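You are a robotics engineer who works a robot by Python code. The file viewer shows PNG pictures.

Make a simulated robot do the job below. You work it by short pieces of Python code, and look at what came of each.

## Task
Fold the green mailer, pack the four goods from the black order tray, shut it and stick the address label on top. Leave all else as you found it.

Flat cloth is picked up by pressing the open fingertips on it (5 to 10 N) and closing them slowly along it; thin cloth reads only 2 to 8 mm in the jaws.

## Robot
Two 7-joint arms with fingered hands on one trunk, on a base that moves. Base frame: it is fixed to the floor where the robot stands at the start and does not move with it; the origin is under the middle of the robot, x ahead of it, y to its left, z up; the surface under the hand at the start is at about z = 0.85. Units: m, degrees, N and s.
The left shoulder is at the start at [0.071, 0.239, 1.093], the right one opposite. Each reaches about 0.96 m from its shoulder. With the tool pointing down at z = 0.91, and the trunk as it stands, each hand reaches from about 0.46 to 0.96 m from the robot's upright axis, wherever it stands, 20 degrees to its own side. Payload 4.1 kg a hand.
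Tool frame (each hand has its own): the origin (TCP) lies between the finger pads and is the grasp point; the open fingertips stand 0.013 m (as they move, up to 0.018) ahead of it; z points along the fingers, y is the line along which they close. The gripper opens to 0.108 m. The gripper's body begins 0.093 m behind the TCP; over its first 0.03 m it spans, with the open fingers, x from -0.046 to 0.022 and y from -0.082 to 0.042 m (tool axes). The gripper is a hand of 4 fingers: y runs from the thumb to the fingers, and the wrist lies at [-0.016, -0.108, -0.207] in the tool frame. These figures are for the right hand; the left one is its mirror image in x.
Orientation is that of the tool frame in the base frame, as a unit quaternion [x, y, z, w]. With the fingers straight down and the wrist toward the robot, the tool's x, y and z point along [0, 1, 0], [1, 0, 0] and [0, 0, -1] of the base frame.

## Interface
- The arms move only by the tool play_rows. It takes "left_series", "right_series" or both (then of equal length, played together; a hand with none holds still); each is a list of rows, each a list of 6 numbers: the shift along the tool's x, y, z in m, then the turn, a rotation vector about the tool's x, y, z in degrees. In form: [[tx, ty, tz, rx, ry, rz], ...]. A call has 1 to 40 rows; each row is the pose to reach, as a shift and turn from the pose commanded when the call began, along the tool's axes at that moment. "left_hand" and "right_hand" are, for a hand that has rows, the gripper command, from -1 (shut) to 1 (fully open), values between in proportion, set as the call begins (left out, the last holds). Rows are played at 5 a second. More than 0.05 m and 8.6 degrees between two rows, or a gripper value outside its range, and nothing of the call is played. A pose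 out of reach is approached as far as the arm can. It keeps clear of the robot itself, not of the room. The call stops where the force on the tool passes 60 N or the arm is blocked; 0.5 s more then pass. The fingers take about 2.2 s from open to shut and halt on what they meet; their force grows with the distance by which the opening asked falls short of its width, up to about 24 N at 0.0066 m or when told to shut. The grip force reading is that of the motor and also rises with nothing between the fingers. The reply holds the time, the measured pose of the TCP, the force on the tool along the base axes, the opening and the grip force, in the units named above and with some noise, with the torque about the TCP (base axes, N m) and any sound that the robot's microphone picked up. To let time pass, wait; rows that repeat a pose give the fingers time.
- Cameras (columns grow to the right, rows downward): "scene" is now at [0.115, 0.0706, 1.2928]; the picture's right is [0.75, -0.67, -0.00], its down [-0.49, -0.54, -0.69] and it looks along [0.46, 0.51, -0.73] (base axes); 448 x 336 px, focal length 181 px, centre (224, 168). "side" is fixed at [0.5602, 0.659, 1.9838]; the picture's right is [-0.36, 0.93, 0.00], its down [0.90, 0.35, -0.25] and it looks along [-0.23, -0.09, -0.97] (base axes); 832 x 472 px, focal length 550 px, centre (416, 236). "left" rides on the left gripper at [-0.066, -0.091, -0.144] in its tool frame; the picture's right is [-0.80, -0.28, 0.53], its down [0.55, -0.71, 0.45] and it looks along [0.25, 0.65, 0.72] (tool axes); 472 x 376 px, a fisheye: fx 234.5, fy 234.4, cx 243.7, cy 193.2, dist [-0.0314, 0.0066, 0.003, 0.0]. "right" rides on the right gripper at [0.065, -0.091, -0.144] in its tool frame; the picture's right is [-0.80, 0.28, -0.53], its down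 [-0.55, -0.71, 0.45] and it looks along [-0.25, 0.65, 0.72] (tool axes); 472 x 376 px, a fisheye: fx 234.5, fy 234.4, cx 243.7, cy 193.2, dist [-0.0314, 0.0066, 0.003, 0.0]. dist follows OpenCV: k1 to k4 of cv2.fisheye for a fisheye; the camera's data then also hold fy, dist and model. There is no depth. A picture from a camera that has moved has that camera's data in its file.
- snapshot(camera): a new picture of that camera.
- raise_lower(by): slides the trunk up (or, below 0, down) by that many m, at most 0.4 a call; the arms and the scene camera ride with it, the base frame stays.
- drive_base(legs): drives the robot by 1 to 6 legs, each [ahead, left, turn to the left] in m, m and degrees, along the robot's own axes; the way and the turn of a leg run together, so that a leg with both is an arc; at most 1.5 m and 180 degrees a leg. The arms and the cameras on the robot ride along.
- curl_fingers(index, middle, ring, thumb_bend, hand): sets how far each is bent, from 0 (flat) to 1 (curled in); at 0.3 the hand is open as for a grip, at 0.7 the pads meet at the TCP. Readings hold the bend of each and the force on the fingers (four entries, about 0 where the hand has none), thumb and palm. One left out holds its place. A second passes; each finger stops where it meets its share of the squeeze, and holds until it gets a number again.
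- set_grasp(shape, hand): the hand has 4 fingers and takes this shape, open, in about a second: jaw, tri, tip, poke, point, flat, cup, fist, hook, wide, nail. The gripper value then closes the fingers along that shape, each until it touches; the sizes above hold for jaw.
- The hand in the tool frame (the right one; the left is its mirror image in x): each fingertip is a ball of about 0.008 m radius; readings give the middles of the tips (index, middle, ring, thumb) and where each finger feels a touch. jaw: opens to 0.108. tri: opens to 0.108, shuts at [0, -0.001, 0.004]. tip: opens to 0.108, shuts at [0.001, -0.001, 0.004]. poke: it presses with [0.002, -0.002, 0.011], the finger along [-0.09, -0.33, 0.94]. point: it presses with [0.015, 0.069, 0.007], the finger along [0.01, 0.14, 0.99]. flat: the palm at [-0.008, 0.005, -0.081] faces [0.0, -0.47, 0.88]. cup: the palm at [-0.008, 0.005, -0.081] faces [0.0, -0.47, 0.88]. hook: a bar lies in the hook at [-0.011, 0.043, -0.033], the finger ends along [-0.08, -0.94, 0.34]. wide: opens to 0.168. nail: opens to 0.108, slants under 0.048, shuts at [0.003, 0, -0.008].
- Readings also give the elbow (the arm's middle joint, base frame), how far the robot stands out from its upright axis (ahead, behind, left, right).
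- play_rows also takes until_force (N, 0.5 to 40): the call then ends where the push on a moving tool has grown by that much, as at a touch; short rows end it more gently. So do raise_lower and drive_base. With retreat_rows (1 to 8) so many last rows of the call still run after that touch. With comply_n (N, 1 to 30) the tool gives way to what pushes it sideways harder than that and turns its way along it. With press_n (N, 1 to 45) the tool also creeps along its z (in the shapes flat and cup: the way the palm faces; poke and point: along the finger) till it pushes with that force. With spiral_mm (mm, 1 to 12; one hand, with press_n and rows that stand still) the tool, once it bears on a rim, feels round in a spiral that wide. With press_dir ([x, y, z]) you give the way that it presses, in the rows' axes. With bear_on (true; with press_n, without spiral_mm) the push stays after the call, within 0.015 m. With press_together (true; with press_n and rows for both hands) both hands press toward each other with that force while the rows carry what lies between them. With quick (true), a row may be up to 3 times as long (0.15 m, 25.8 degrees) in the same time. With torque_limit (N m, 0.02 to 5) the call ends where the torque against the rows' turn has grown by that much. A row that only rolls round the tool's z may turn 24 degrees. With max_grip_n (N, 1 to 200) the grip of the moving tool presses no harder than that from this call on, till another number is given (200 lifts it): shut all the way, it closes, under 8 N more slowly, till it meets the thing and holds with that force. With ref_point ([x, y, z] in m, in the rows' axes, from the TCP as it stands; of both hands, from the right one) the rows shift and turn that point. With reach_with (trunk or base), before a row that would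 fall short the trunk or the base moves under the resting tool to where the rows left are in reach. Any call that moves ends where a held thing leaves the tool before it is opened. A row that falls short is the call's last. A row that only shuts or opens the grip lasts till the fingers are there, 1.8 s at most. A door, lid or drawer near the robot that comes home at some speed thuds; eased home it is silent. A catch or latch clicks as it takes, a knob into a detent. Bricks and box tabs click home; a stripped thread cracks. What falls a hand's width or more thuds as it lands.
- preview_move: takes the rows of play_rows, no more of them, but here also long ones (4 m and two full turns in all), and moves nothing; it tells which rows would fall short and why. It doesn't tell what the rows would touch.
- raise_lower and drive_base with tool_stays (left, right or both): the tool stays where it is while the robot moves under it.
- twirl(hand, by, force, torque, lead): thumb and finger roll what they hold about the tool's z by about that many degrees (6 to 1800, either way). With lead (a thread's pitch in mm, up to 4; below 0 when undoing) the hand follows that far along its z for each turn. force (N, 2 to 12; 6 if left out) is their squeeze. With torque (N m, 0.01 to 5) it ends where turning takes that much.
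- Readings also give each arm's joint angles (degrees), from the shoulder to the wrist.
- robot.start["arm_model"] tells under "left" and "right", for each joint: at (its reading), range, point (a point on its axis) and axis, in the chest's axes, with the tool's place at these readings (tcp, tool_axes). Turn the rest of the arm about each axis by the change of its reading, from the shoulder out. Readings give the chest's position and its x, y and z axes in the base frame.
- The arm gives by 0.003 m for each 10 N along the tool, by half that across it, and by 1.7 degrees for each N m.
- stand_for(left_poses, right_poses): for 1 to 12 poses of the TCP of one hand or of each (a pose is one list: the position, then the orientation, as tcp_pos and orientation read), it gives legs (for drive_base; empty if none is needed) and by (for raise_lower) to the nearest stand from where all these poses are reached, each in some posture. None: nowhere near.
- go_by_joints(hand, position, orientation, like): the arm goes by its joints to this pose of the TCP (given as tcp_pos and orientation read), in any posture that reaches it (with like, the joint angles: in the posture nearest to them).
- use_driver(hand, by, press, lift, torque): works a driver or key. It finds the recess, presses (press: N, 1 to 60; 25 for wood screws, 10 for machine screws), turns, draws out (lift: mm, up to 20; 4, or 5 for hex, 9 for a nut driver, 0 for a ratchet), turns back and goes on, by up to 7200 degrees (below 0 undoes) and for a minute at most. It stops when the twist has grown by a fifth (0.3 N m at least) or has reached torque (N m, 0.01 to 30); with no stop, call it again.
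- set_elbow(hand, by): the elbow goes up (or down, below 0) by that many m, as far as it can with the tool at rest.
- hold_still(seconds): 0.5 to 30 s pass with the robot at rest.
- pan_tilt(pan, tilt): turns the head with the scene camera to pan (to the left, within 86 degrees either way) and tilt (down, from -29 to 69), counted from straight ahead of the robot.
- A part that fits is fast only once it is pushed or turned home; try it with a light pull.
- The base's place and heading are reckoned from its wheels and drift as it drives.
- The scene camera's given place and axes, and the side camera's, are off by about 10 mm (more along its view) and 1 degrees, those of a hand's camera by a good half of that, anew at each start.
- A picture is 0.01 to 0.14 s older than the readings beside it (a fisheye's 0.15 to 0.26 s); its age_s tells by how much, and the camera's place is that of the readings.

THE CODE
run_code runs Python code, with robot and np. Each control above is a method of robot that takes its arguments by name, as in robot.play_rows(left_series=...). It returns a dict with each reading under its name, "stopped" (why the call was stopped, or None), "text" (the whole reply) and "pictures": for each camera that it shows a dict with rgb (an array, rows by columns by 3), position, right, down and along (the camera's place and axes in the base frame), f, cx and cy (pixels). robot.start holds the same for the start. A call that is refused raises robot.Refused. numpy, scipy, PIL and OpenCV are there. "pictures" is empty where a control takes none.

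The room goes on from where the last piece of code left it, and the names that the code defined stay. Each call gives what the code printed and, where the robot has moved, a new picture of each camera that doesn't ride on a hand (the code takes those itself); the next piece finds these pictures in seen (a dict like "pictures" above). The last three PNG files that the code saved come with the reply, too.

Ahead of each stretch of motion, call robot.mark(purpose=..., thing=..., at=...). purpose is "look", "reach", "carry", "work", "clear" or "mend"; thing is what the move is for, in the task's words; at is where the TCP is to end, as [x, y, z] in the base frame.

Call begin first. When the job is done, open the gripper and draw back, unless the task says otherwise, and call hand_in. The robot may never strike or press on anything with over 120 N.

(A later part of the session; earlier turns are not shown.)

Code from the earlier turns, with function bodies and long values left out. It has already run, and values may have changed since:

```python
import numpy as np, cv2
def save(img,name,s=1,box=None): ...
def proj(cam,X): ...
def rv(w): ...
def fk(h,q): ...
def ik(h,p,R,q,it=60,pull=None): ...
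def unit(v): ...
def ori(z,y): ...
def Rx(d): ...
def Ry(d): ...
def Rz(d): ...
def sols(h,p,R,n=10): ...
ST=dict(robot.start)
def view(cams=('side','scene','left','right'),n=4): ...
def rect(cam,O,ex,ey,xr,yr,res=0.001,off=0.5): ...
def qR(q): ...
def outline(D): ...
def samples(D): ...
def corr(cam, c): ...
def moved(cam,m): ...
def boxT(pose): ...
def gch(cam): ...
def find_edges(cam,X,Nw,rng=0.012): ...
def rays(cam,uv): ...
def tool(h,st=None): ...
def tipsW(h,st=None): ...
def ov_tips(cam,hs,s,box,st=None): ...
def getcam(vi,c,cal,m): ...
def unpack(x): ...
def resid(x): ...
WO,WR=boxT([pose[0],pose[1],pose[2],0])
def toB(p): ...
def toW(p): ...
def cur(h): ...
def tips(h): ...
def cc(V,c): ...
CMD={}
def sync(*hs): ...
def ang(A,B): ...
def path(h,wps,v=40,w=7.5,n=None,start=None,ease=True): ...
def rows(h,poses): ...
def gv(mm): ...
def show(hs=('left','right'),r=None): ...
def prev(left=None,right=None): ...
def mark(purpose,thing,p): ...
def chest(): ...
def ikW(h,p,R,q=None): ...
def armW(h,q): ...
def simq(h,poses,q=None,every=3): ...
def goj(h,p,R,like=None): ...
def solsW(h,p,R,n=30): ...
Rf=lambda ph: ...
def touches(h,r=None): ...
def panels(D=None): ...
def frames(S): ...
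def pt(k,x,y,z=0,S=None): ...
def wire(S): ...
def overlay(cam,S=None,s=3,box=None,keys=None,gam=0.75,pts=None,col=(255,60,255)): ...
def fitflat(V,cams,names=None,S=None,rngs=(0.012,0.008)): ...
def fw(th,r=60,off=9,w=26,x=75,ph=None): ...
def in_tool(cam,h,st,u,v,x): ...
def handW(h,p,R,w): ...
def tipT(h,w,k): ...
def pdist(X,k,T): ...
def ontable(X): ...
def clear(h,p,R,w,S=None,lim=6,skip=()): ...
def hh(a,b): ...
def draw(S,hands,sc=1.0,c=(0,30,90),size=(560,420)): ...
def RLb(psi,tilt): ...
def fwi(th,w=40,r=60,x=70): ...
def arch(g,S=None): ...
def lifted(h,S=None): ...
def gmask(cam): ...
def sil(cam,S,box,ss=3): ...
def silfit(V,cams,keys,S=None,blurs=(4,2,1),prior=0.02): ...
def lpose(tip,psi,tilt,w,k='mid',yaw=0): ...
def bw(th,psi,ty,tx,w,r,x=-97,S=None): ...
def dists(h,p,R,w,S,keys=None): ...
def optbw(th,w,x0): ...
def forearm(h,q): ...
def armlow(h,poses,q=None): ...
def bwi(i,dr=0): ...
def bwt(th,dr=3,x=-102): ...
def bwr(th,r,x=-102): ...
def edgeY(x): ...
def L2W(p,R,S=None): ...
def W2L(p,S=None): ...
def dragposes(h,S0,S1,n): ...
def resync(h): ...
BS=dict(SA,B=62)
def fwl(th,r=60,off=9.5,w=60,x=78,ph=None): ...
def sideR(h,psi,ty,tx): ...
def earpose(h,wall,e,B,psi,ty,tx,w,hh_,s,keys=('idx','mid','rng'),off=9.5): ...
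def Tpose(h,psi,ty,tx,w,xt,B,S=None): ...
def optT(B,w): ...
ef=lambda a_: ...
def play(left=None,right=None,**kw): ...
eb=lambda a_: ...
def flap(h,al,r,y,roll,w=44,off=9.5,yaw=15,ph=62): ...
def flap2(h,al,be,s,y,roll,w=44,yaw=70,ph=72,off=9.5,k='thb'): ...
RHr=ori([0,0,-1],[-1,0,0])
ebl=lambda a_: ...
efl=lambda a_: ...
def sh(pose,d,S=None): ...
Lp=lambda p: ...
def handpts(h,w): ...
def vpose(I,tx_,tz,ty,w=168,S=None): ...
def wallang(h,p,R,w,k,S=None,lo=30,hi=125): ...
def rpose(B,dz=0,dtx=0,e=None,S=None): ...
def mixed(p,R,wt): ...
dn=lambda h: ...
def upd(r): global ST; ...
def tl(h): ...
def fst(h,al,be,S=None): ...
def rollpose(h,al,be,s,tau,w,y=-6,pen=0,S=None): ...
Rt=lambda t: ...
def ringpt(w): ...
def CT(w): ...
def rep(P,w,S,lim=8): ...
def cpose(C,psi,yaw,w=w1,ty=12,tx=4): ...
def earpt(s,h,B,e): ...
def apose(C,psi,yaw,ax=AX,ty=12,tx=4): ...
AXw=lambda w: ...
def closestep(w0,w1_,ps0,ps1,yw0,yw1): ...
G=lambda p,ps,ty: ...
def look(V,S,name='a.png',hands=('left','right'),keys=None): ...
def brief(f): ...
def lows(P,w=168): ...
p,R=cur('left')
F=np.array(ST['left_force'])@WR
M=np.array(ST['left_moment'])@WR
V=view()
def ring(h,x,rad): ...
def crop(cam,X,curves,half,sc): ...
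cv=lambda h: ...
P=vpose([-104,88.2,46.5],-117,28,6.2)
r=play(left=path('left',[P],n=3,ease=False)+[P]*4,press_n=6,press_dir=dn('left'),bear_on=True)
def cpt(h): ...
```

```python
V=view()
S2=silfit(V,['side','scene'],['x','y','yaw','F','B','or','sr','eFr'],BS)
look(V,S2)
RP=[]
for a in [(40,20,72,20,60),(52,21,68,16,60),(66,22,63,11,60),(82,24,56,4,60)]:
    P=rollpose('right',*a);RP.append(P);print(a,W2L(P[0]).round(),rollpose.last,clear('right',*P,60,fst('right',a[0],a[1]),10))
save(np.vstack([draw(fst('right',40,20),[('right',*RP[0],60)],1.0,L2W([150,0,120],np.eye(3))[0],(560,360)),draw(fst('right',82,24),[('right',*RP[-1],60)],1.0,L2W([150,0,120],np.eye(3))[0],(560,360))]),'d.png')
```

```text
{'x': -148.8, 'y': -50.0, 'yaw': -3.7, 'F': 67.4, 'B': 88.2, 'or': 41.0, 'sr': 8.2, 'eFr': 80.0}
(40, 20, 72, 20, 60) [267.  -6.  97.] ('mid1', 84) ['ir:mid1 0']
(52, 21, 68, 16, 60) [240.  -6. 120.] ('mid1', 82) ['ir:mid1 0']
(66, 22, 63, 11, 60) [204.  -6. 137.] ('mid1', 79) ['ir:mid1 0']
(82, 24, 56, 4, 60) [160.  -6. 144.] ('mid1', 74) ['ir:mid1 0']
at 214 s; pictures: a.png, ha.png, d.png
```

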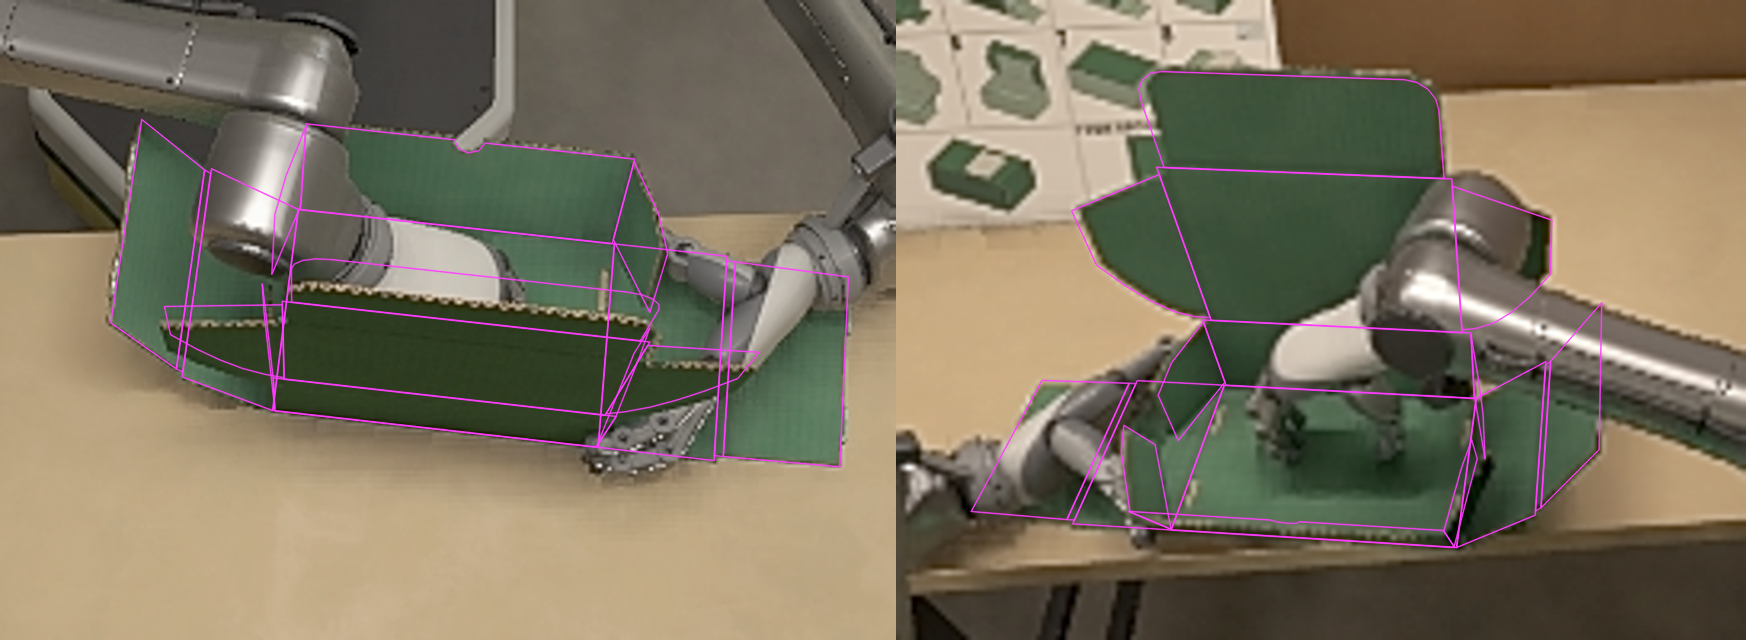

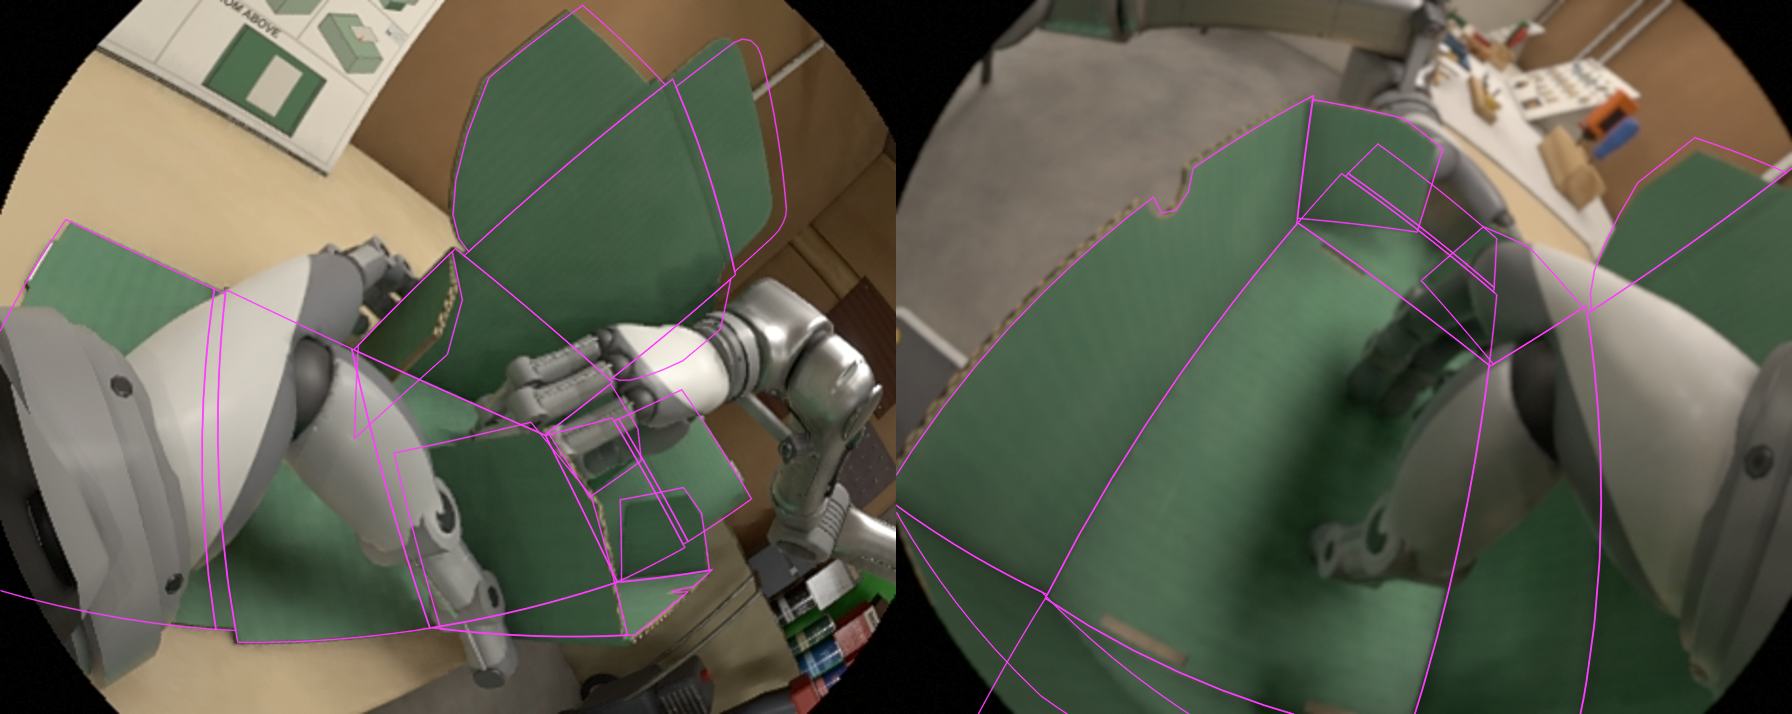

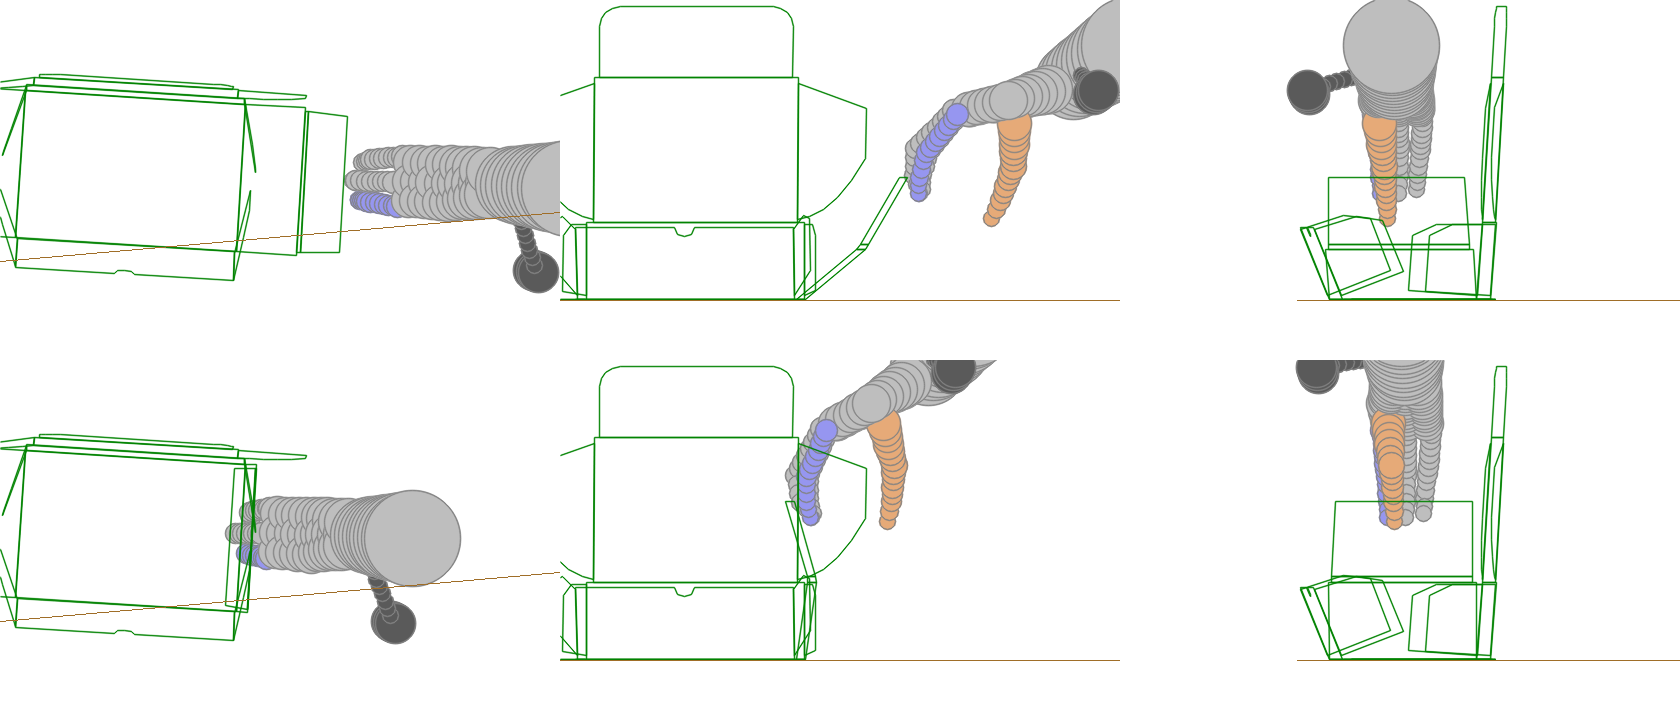

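```python
BS.update(x=-148.7,y=-50.2,yaw=-3.65,B=86,F=68,sr=8,ir=12,**{'or':42})
RP=[rollpose('right',*a) for a in [(44,20,70,18,60),(54,21,66,15,60),(67,22,61,10,60),(81,24,55,4,60)]]
tR=lambda t:Ry(t)@RHr
rw=[L2W([12,4,75],tR(0)),L2W([70,0,145],tR(3)),L2W([175,-6,168],tR(10)),L2W([262,-6,150],tR(17)),L2W([284,-6,112],tR(19))]
P1=path('right',rw+[RP[0]],v=34)
P2=path('right',RP[1:],v=17,start=RP[0])
for P in P1: print(W2L(P[0]).round(),clear('right',*P,60,BS,14))
print(len(P1),len(P2));simq('right',P1+P2,every=5)
mark('reach','green mailer',RP[0][0])
r=play(right=P1,quiet=True);print(r['stopped'],ST['left_finger forces'],tl('left'))
if not r['stopped'] and ST['left_finger forces'][0]>0.4:
    mark('work','green mailer',RP[-1][0])
    r=play(right=P2);show(('left',))
print(tl('left'),tl('right'));cpt('left')
V=view()
S2=silfit(V,['side','scene'],['x','y','yaw','F','or','sr'],fst('right',81,24))
look(V,S2)
```

```text
[ 7.  5. 27.] ['base:idxT 13']
[10.  4. 58.] []
[16.  4. 89.] []
[ 33.   2. 115.] []
[ 56.   1. 137.] []
[ 84.  -1. 151.] []
[115.  -3. 160.] []
[145.  -5. 166.] []
[177.  -6. 168.] []
[208.  -6. 165.] []
[239.  -6. 159.] []
[267.  -6. 145.] []
[283.  -6. 118.] []
[269.  -6. 106.] ['ir:mid1 6']
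[259.  -6. 105.] ['ir:mid1 -3']
15 8
0 [55, 15, -58, 91, 63, -65, -12] elbow [ 263. -210.  195.] 
5 [57, 28, -47, 109, 73, -73, -7] elbow [ 344. -202.  235.] 
10 [41, 47, -31, 119, 90, -68, -23] elbow [ 483. -290.  219.] 
15 [35, 47, -31, 117, 90, -64, -31] elbow [ 489. -317.  193.] 
20 [48, 40, -40, 117, 79, -72, -14] elbow [ 428. -246.  222.] 
22 [51, 37, -43, 116, 78, -73, -11] elbow [ 411. -232.  229.] 
None [1.0, 0.0, 0.2, 0.1, 0.9, 5.1] [[-108.5, 80.7, 45.1], None, None, [-111.0, -85.4, 28.1]]
  | time: 220.7
  | left_touch: [[-0.0104, 0.084, -0.0249], -, -, [0.0075, -0.0822, -0.0124]]
  | right_touch: [-, [-0.0103, 0.0592, -0.0059], -, -]
  | right joints allow a turn about the tool's z of: [90.0, -180.0]
right p [ 12.4 -65.9 140.7] dcmd [-0.9  0.6 -2. ] 0.3 F [-0.1  0.9 -0.3] w 59.0 ff [0.0, 0.4, 0.0, 0.0, 0.1, 0.0] q [51, 38, -43, 117, 78, -73, -11]
   tips [[-25.2, -72.5, 139.6], [-24.0, -53.1, 139.3], [-23.7, -35.2, 143.4], [49.9, -64.2, 135.0]]
left p [-239.5  -49.8   33.4] dcmd [1.  0.4 0.6] 1.1 F [-0.4  0.3  6.2] w 166.4 ff [1.3, 0.0, 0.3, 0.1, 1.3, 5.3] q [13, 12, 24, 92, 88, -84, 15]
   tips [[-245.2, 43.7, 44.0], [-246.4, 43.2, 26.2], [-253.3, 44.8, 7.4], [-268.2, -137.3, 26.8]]
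[[-107.6, 80.2, 46.0], None, None, [-110.0, -86.5, 28.5]] [None, [103.2, 5.1, 150.5], None, None]
F [-1.2  1.3  4.6] M [-0.14  0.8  -0.11] line through [-246.  -47.   -0.]
{'x': -148.2, 'y': -48.9, 'yaw': -3.1, 'F': 65.3, 'or': 84.6, 'sr': -5.3}
at 221 s; pictures: scene, side, a.png, ha.png
```

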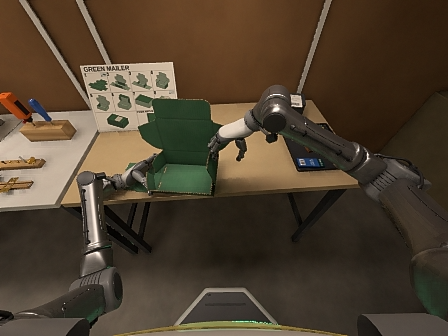

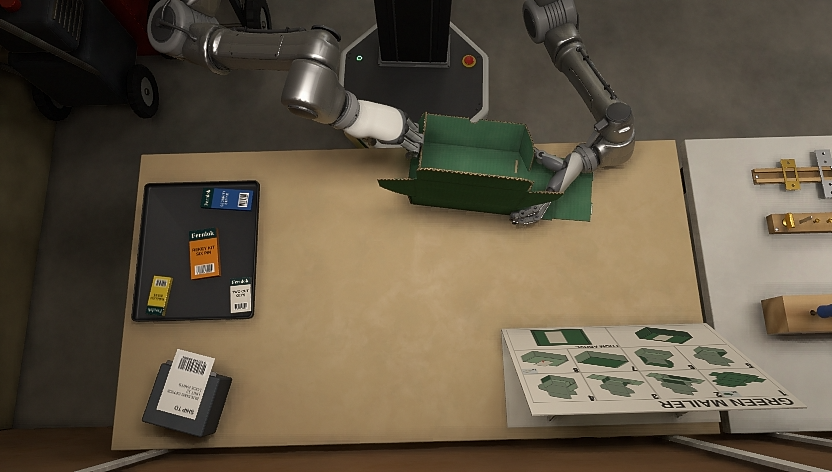

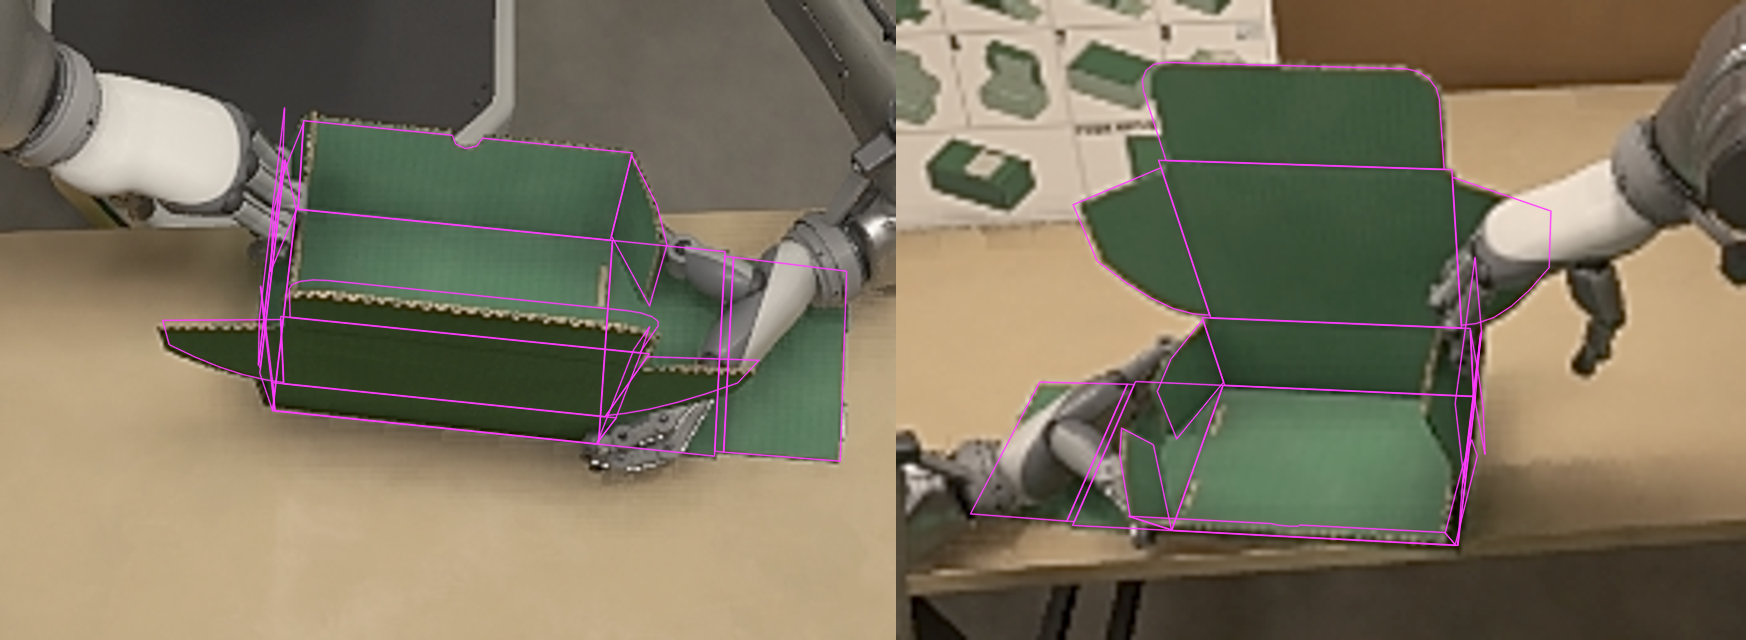

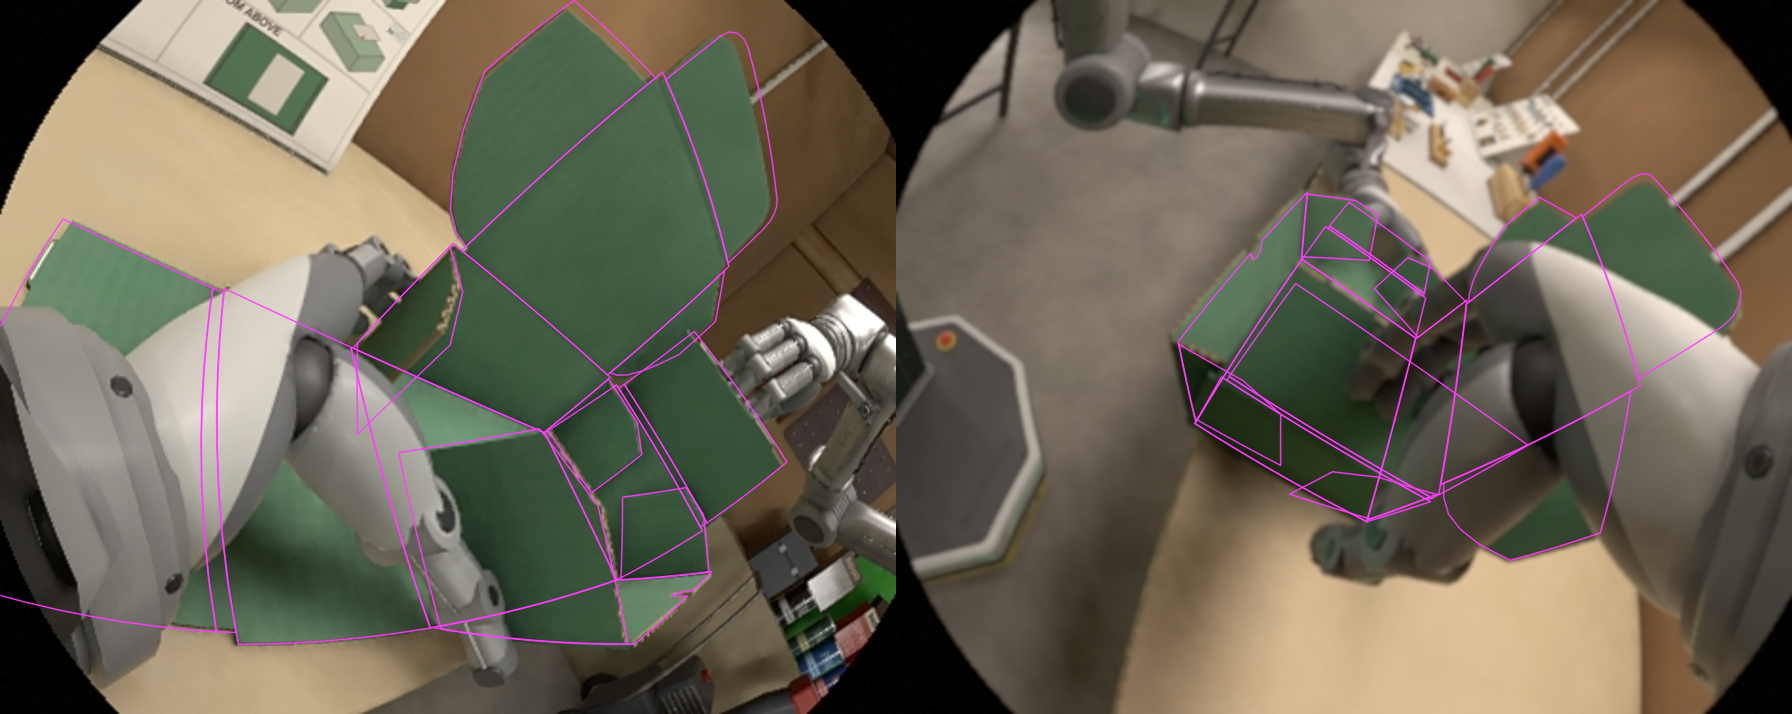

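```python
CMD['left']=cur('left')
mark('work','green mailer',CMD['left'][0])
r=play(left=[CMD['left']]*5,left_hand=150/84-1,max_grip_n=3,press_n=3,press_dir=dn('left'),bear_on=True)
print(tl('left'),tl('right'),[W2L(t).round(1) for t in tips('left')],ST['left_fingertips'])
V=view()
S2=silfit(V,['side','scene'],['x','y','yaw','F'],dict(fst('right',84,22),F=80,B=88))
look(V,S2)
```

```text
| time: 221.8
  | left_touch: [[-0.0088, 0.0819, -0.0232], [0.009, 0.0805, -0.0138], [0.027, 0.0796, -0.0172], [0.0077, -0.0792, -0.0119]]
  | right_touch: [-, [-0.0103, 0.06, -0.006], -, -]
  | left joints allow a turn about the tool's z of: [70.0, -150.0]
left p [-242.   -50.1   33.7] dcmd [-0.6  0.2  0.8] 0.0 F [-1.8  1.   4.9] w 160.9 ff [0.6, 1.1, 2.0, 0.1, 2.6, 4.5] q [13, 12, 24, 92, 89, -84, 15]
   tips [[-246.7, 41.8, 42.6], [-246.2, 39.0, 24.0], [-249.0, 37.0, 7.6], [-270.0, -134.5, 26.8]]
[[-109.1, 77.6, 44.3], [-102.0, 75.5, 25.5], [-107.6, 74.7, 8.0], [-111.5, -84.0, 28.4]] [None, [101.6, 4.6, 150.5], None, None] [array([-103.7,   85.6,   42.6]), array([-103. ,   82.8,   24. ]), array([-105.6,   80.6,    7.6]), array([-115.7,  -91.9,   26.8])] [[-0.0078, 0.0903, -0.0182], [0.0106, 0.0878, -0.0151], [0.0272, 0.0856, -0.0156], [0.0098, -0.0874, -0.0153]]
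{'x': -148.1, 'y': -49.0, 'yaw': -3.0, 'F': 70.3}
at 222 s; pictures: scene, side, a.png, ha.png
```

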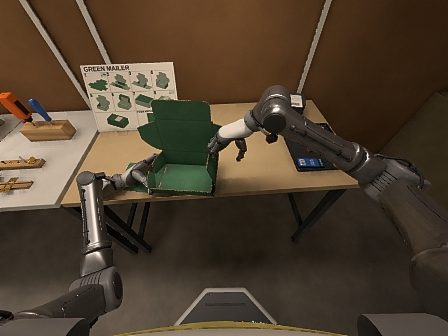

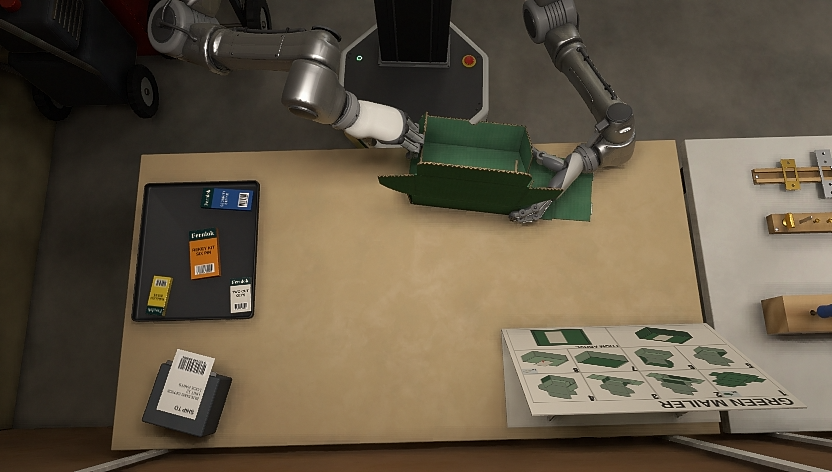

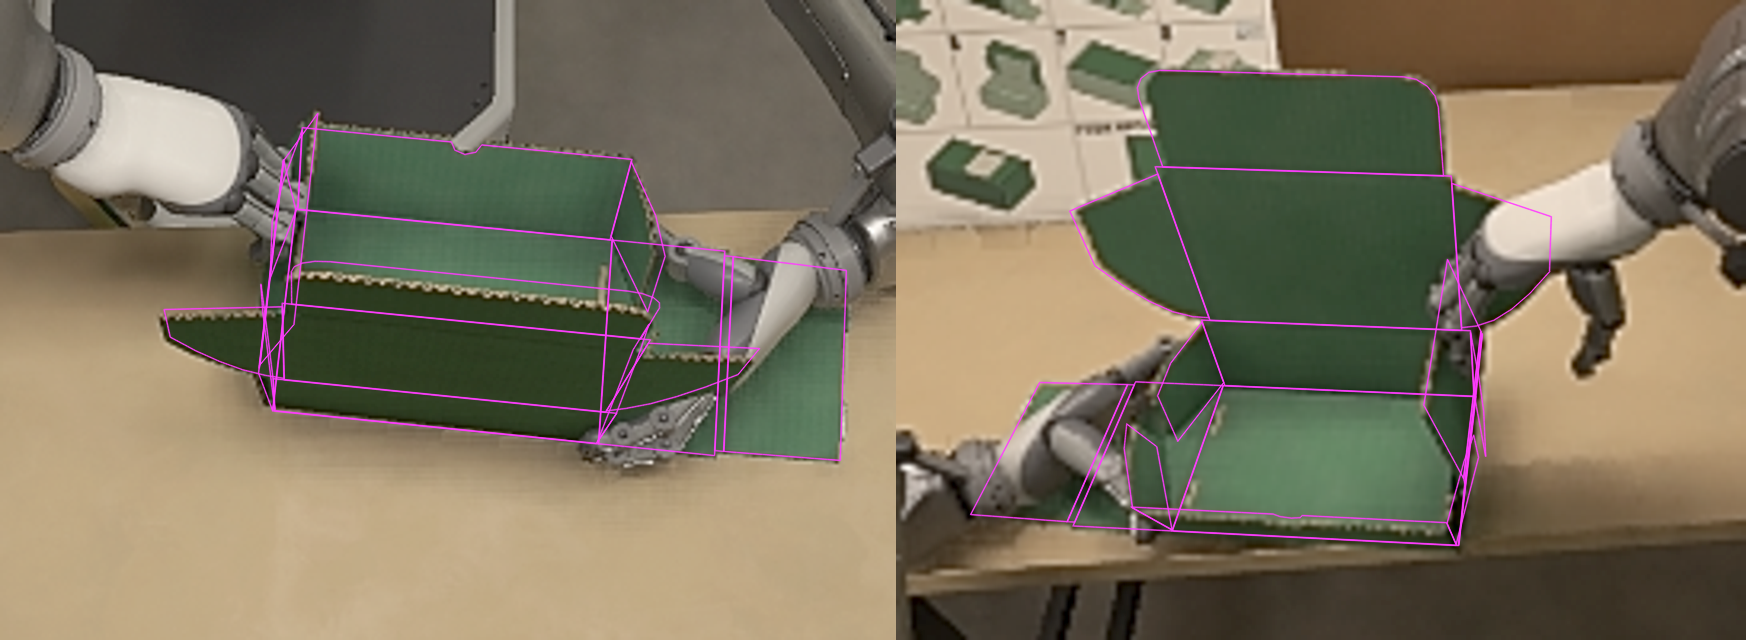

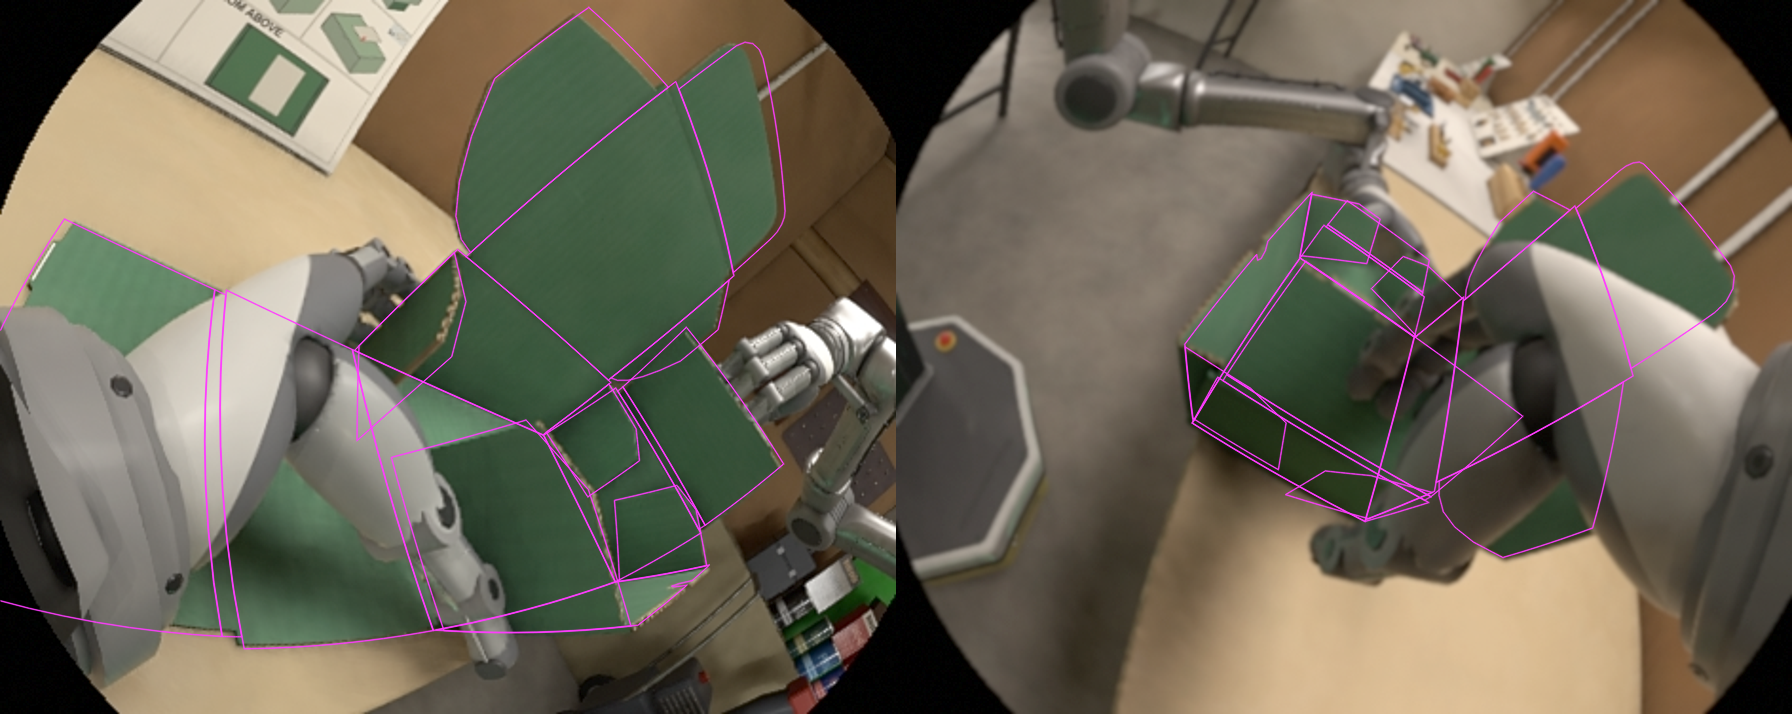

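```python
CMD['left']=cur('left');P=sh(CMD['left'],[0,0,1.8])
r=play(left=[P]*6,left_hand=150/84-1,max_grip_n=4)
print(tl('left'),tl('right'),[W2L(t).round(1) for t in tips('left')],ST['left_fingertips'])
V=view()
S2=silfit(V,['side','scene'],['x','y','yaw','F'],dict(fst('right',84,22),F=80,B=88))
look(V,S2)
```

```text
| time: 223.3
  | left_touch: [[-0.0088, 0.0804, -0.0221], [0.01, 0.0799, -0.014], [0.0272, 0.08, -0.0164], [0.0076, -0.0793, -0.0108]]
  | right_touch: [-, [-0.0095, 0.0596, -0.0058], -, -]
  | left joints allow a turn about the tool's z of: [70.0, -150.0]
left p [-240.   -49.1   33.3] dcmd [ 2.   0.9 -2.2] 0.2 F [-1.3  0.5  1.9] w 159.3 ff [0.9, 1.1, 1.2, 0.1, 3.3, 3.0] q [13, 12, 24, 92, 89, -84, 15]
   tips [[-243.9, 40.2, 42.4], [-242.8, 39.1, 23.6], [-247.0, 37.9, 7.0], [-266.6, -133.1, 26.2]]
[[-106.3, 77.1, 43.6], [-100.5, 75.9, 24.0], [-105.0, 76.1, 7.2], [-108.4, -83.1, 28.0]] [None, [102.2, 3.9, 150.1], None, None] [array([-100.8,   84.2,   42.4]), array([-99.6,  83.1,  23.6]), array([-103.7,   81.6,    7. ]), array([-112.4,  -90.3,   26.2])] [[-0.0083, 0.0879, -0.017], [0.0102, 0.0872, -0.0136], [0.0272, 0.0856, -0.0156], [0.0099, -0.0867, -0.014]]
{'x': -146.8, 'y': -50.7, 'yaw': -3.5, 'F': 73.7}
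at 223 s; pictures: scene, side, a.png, ha.png
```

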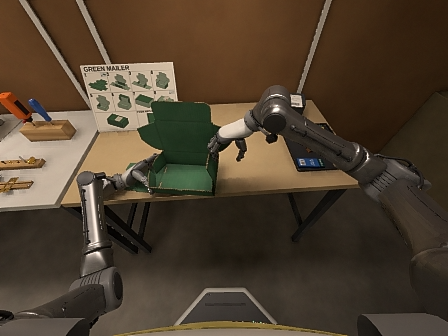

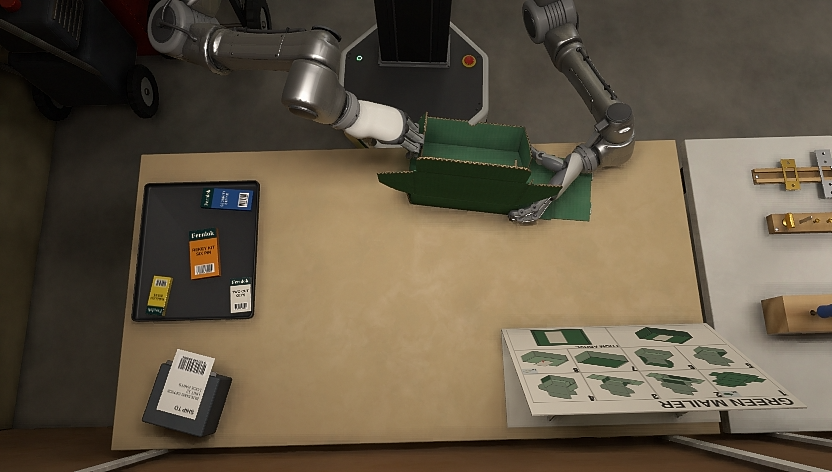

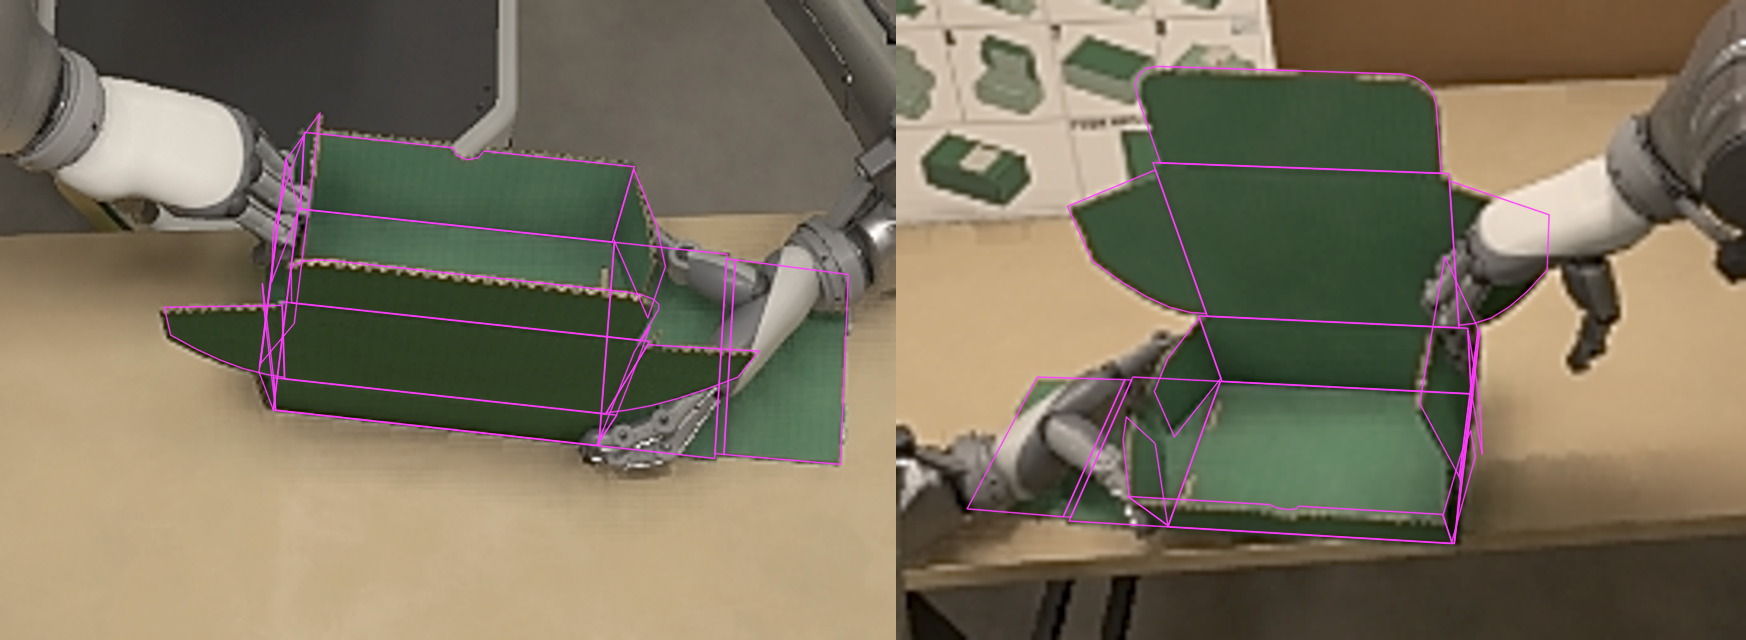

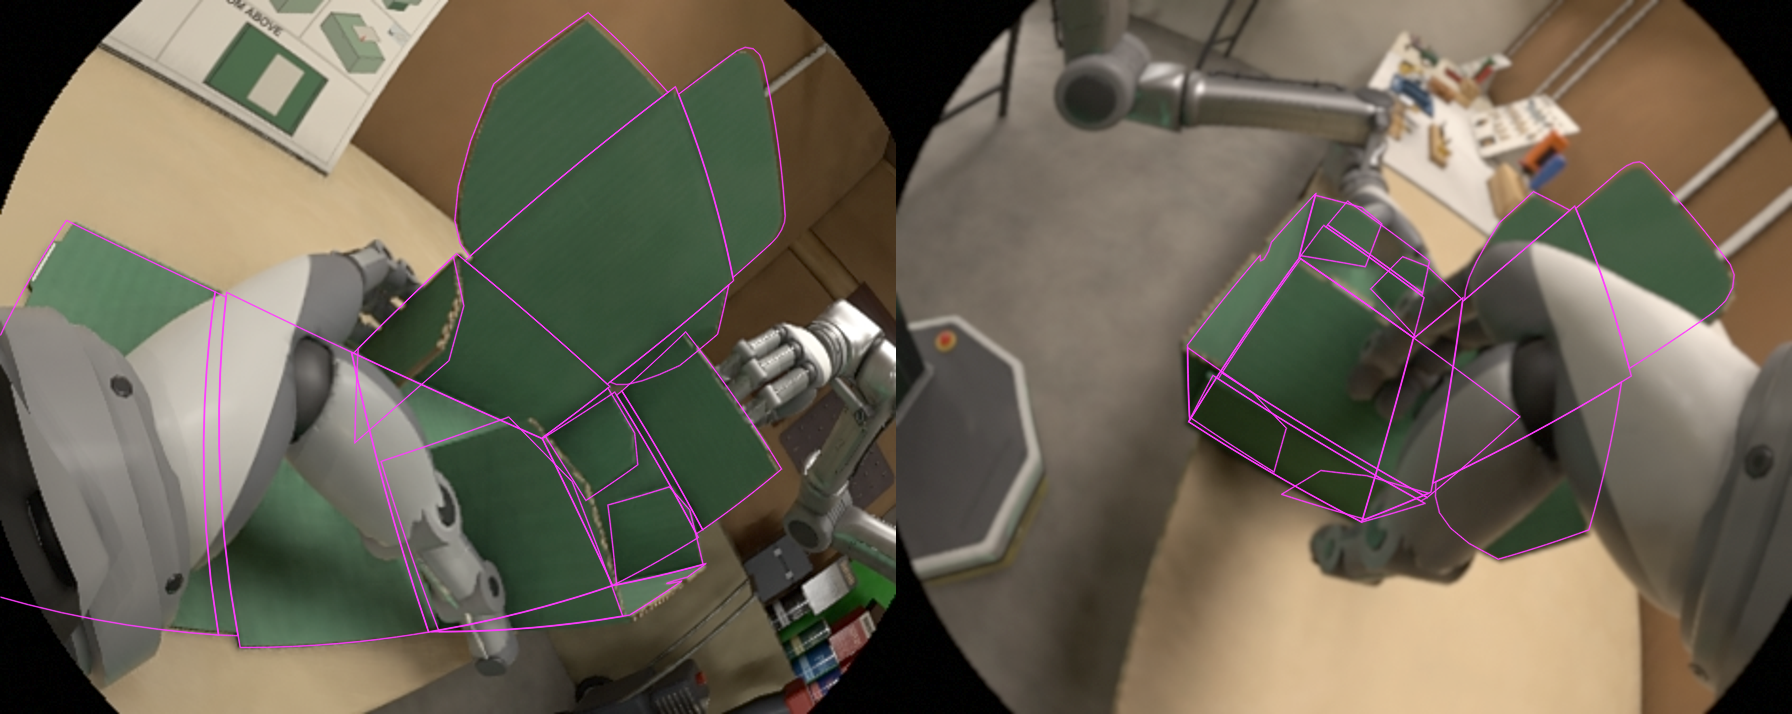

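```python
CMD['left']=cur('left');P=sh(CMD['left'],[0,0,1.8])
r=play(left=[P]*5,left_hand=150/84-1,max_grip_n=6)
print(tl('left'),tl('right'),[W2L(t).round(1) for t in tips('left')],ST['left_fingertips'])
V=view()
S2=silfit(V,['side','scene'],['x','y','yaw','F'],dict(fst('right',84,22),F=80,B=89))
look(V,S2)
```

```text
| time: 224.8
  | left_touch: [[-0.0093, 0.0777, -0.0202], [0.0092, 0.078, -0.0112], [0.0283, 0.0782, -0.0154], [0.0092, -0.0771, -0.0075]]
  | right_touch: [-, [-0.0104, 0.0584, -0.0054], -, -]
  | left joints allow a turn about the tool's z of: [70.0, -150.0]
left p [-239.6  -48.8   34.8] dcmd [ 0.4  0.4 -0.3] 0.4 F [-0.5  0.4 -0.5] w 153.7 ff [0.7, 1.6, 0.6, 0.0, 2.3, 1.0] q [13, 12, 24, 92, 89, -84, 15]
   tips [[-240.5, 38.3, 43.6], [-241.8, 37.5, 24.9], [-247.4, 37.8, 7.2], [-263.6, -130.7, 26.8]]
[[-104.3, 74.6, 45.4], [-97.3, 74.3, 26.0], [-103.6, 74.7, 7.5], [-104.7, -80.7, 27.4]] [None, [103.3, 4.9, 149.7], None, None] [array([-97.3,  82.4,  43.6]), array([-98.5,  81.6,  24.9]), array([-104.1,   81.5,    7.2]), array([-109.5,  -87.6,   26.8])] [[-0.0083, 0.086, -0.0137], [0.0104, 0.0853, -0.0128], [0.0286, 0.085, -0.0164], [0.0103, -0.0843, -0.0117]]
{'x': -144.5, 'y': -51.7, 'yaw': -3.4, 'F': 79.2}
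at 225 s; pictures: scene, side, a.png, ha.png
```

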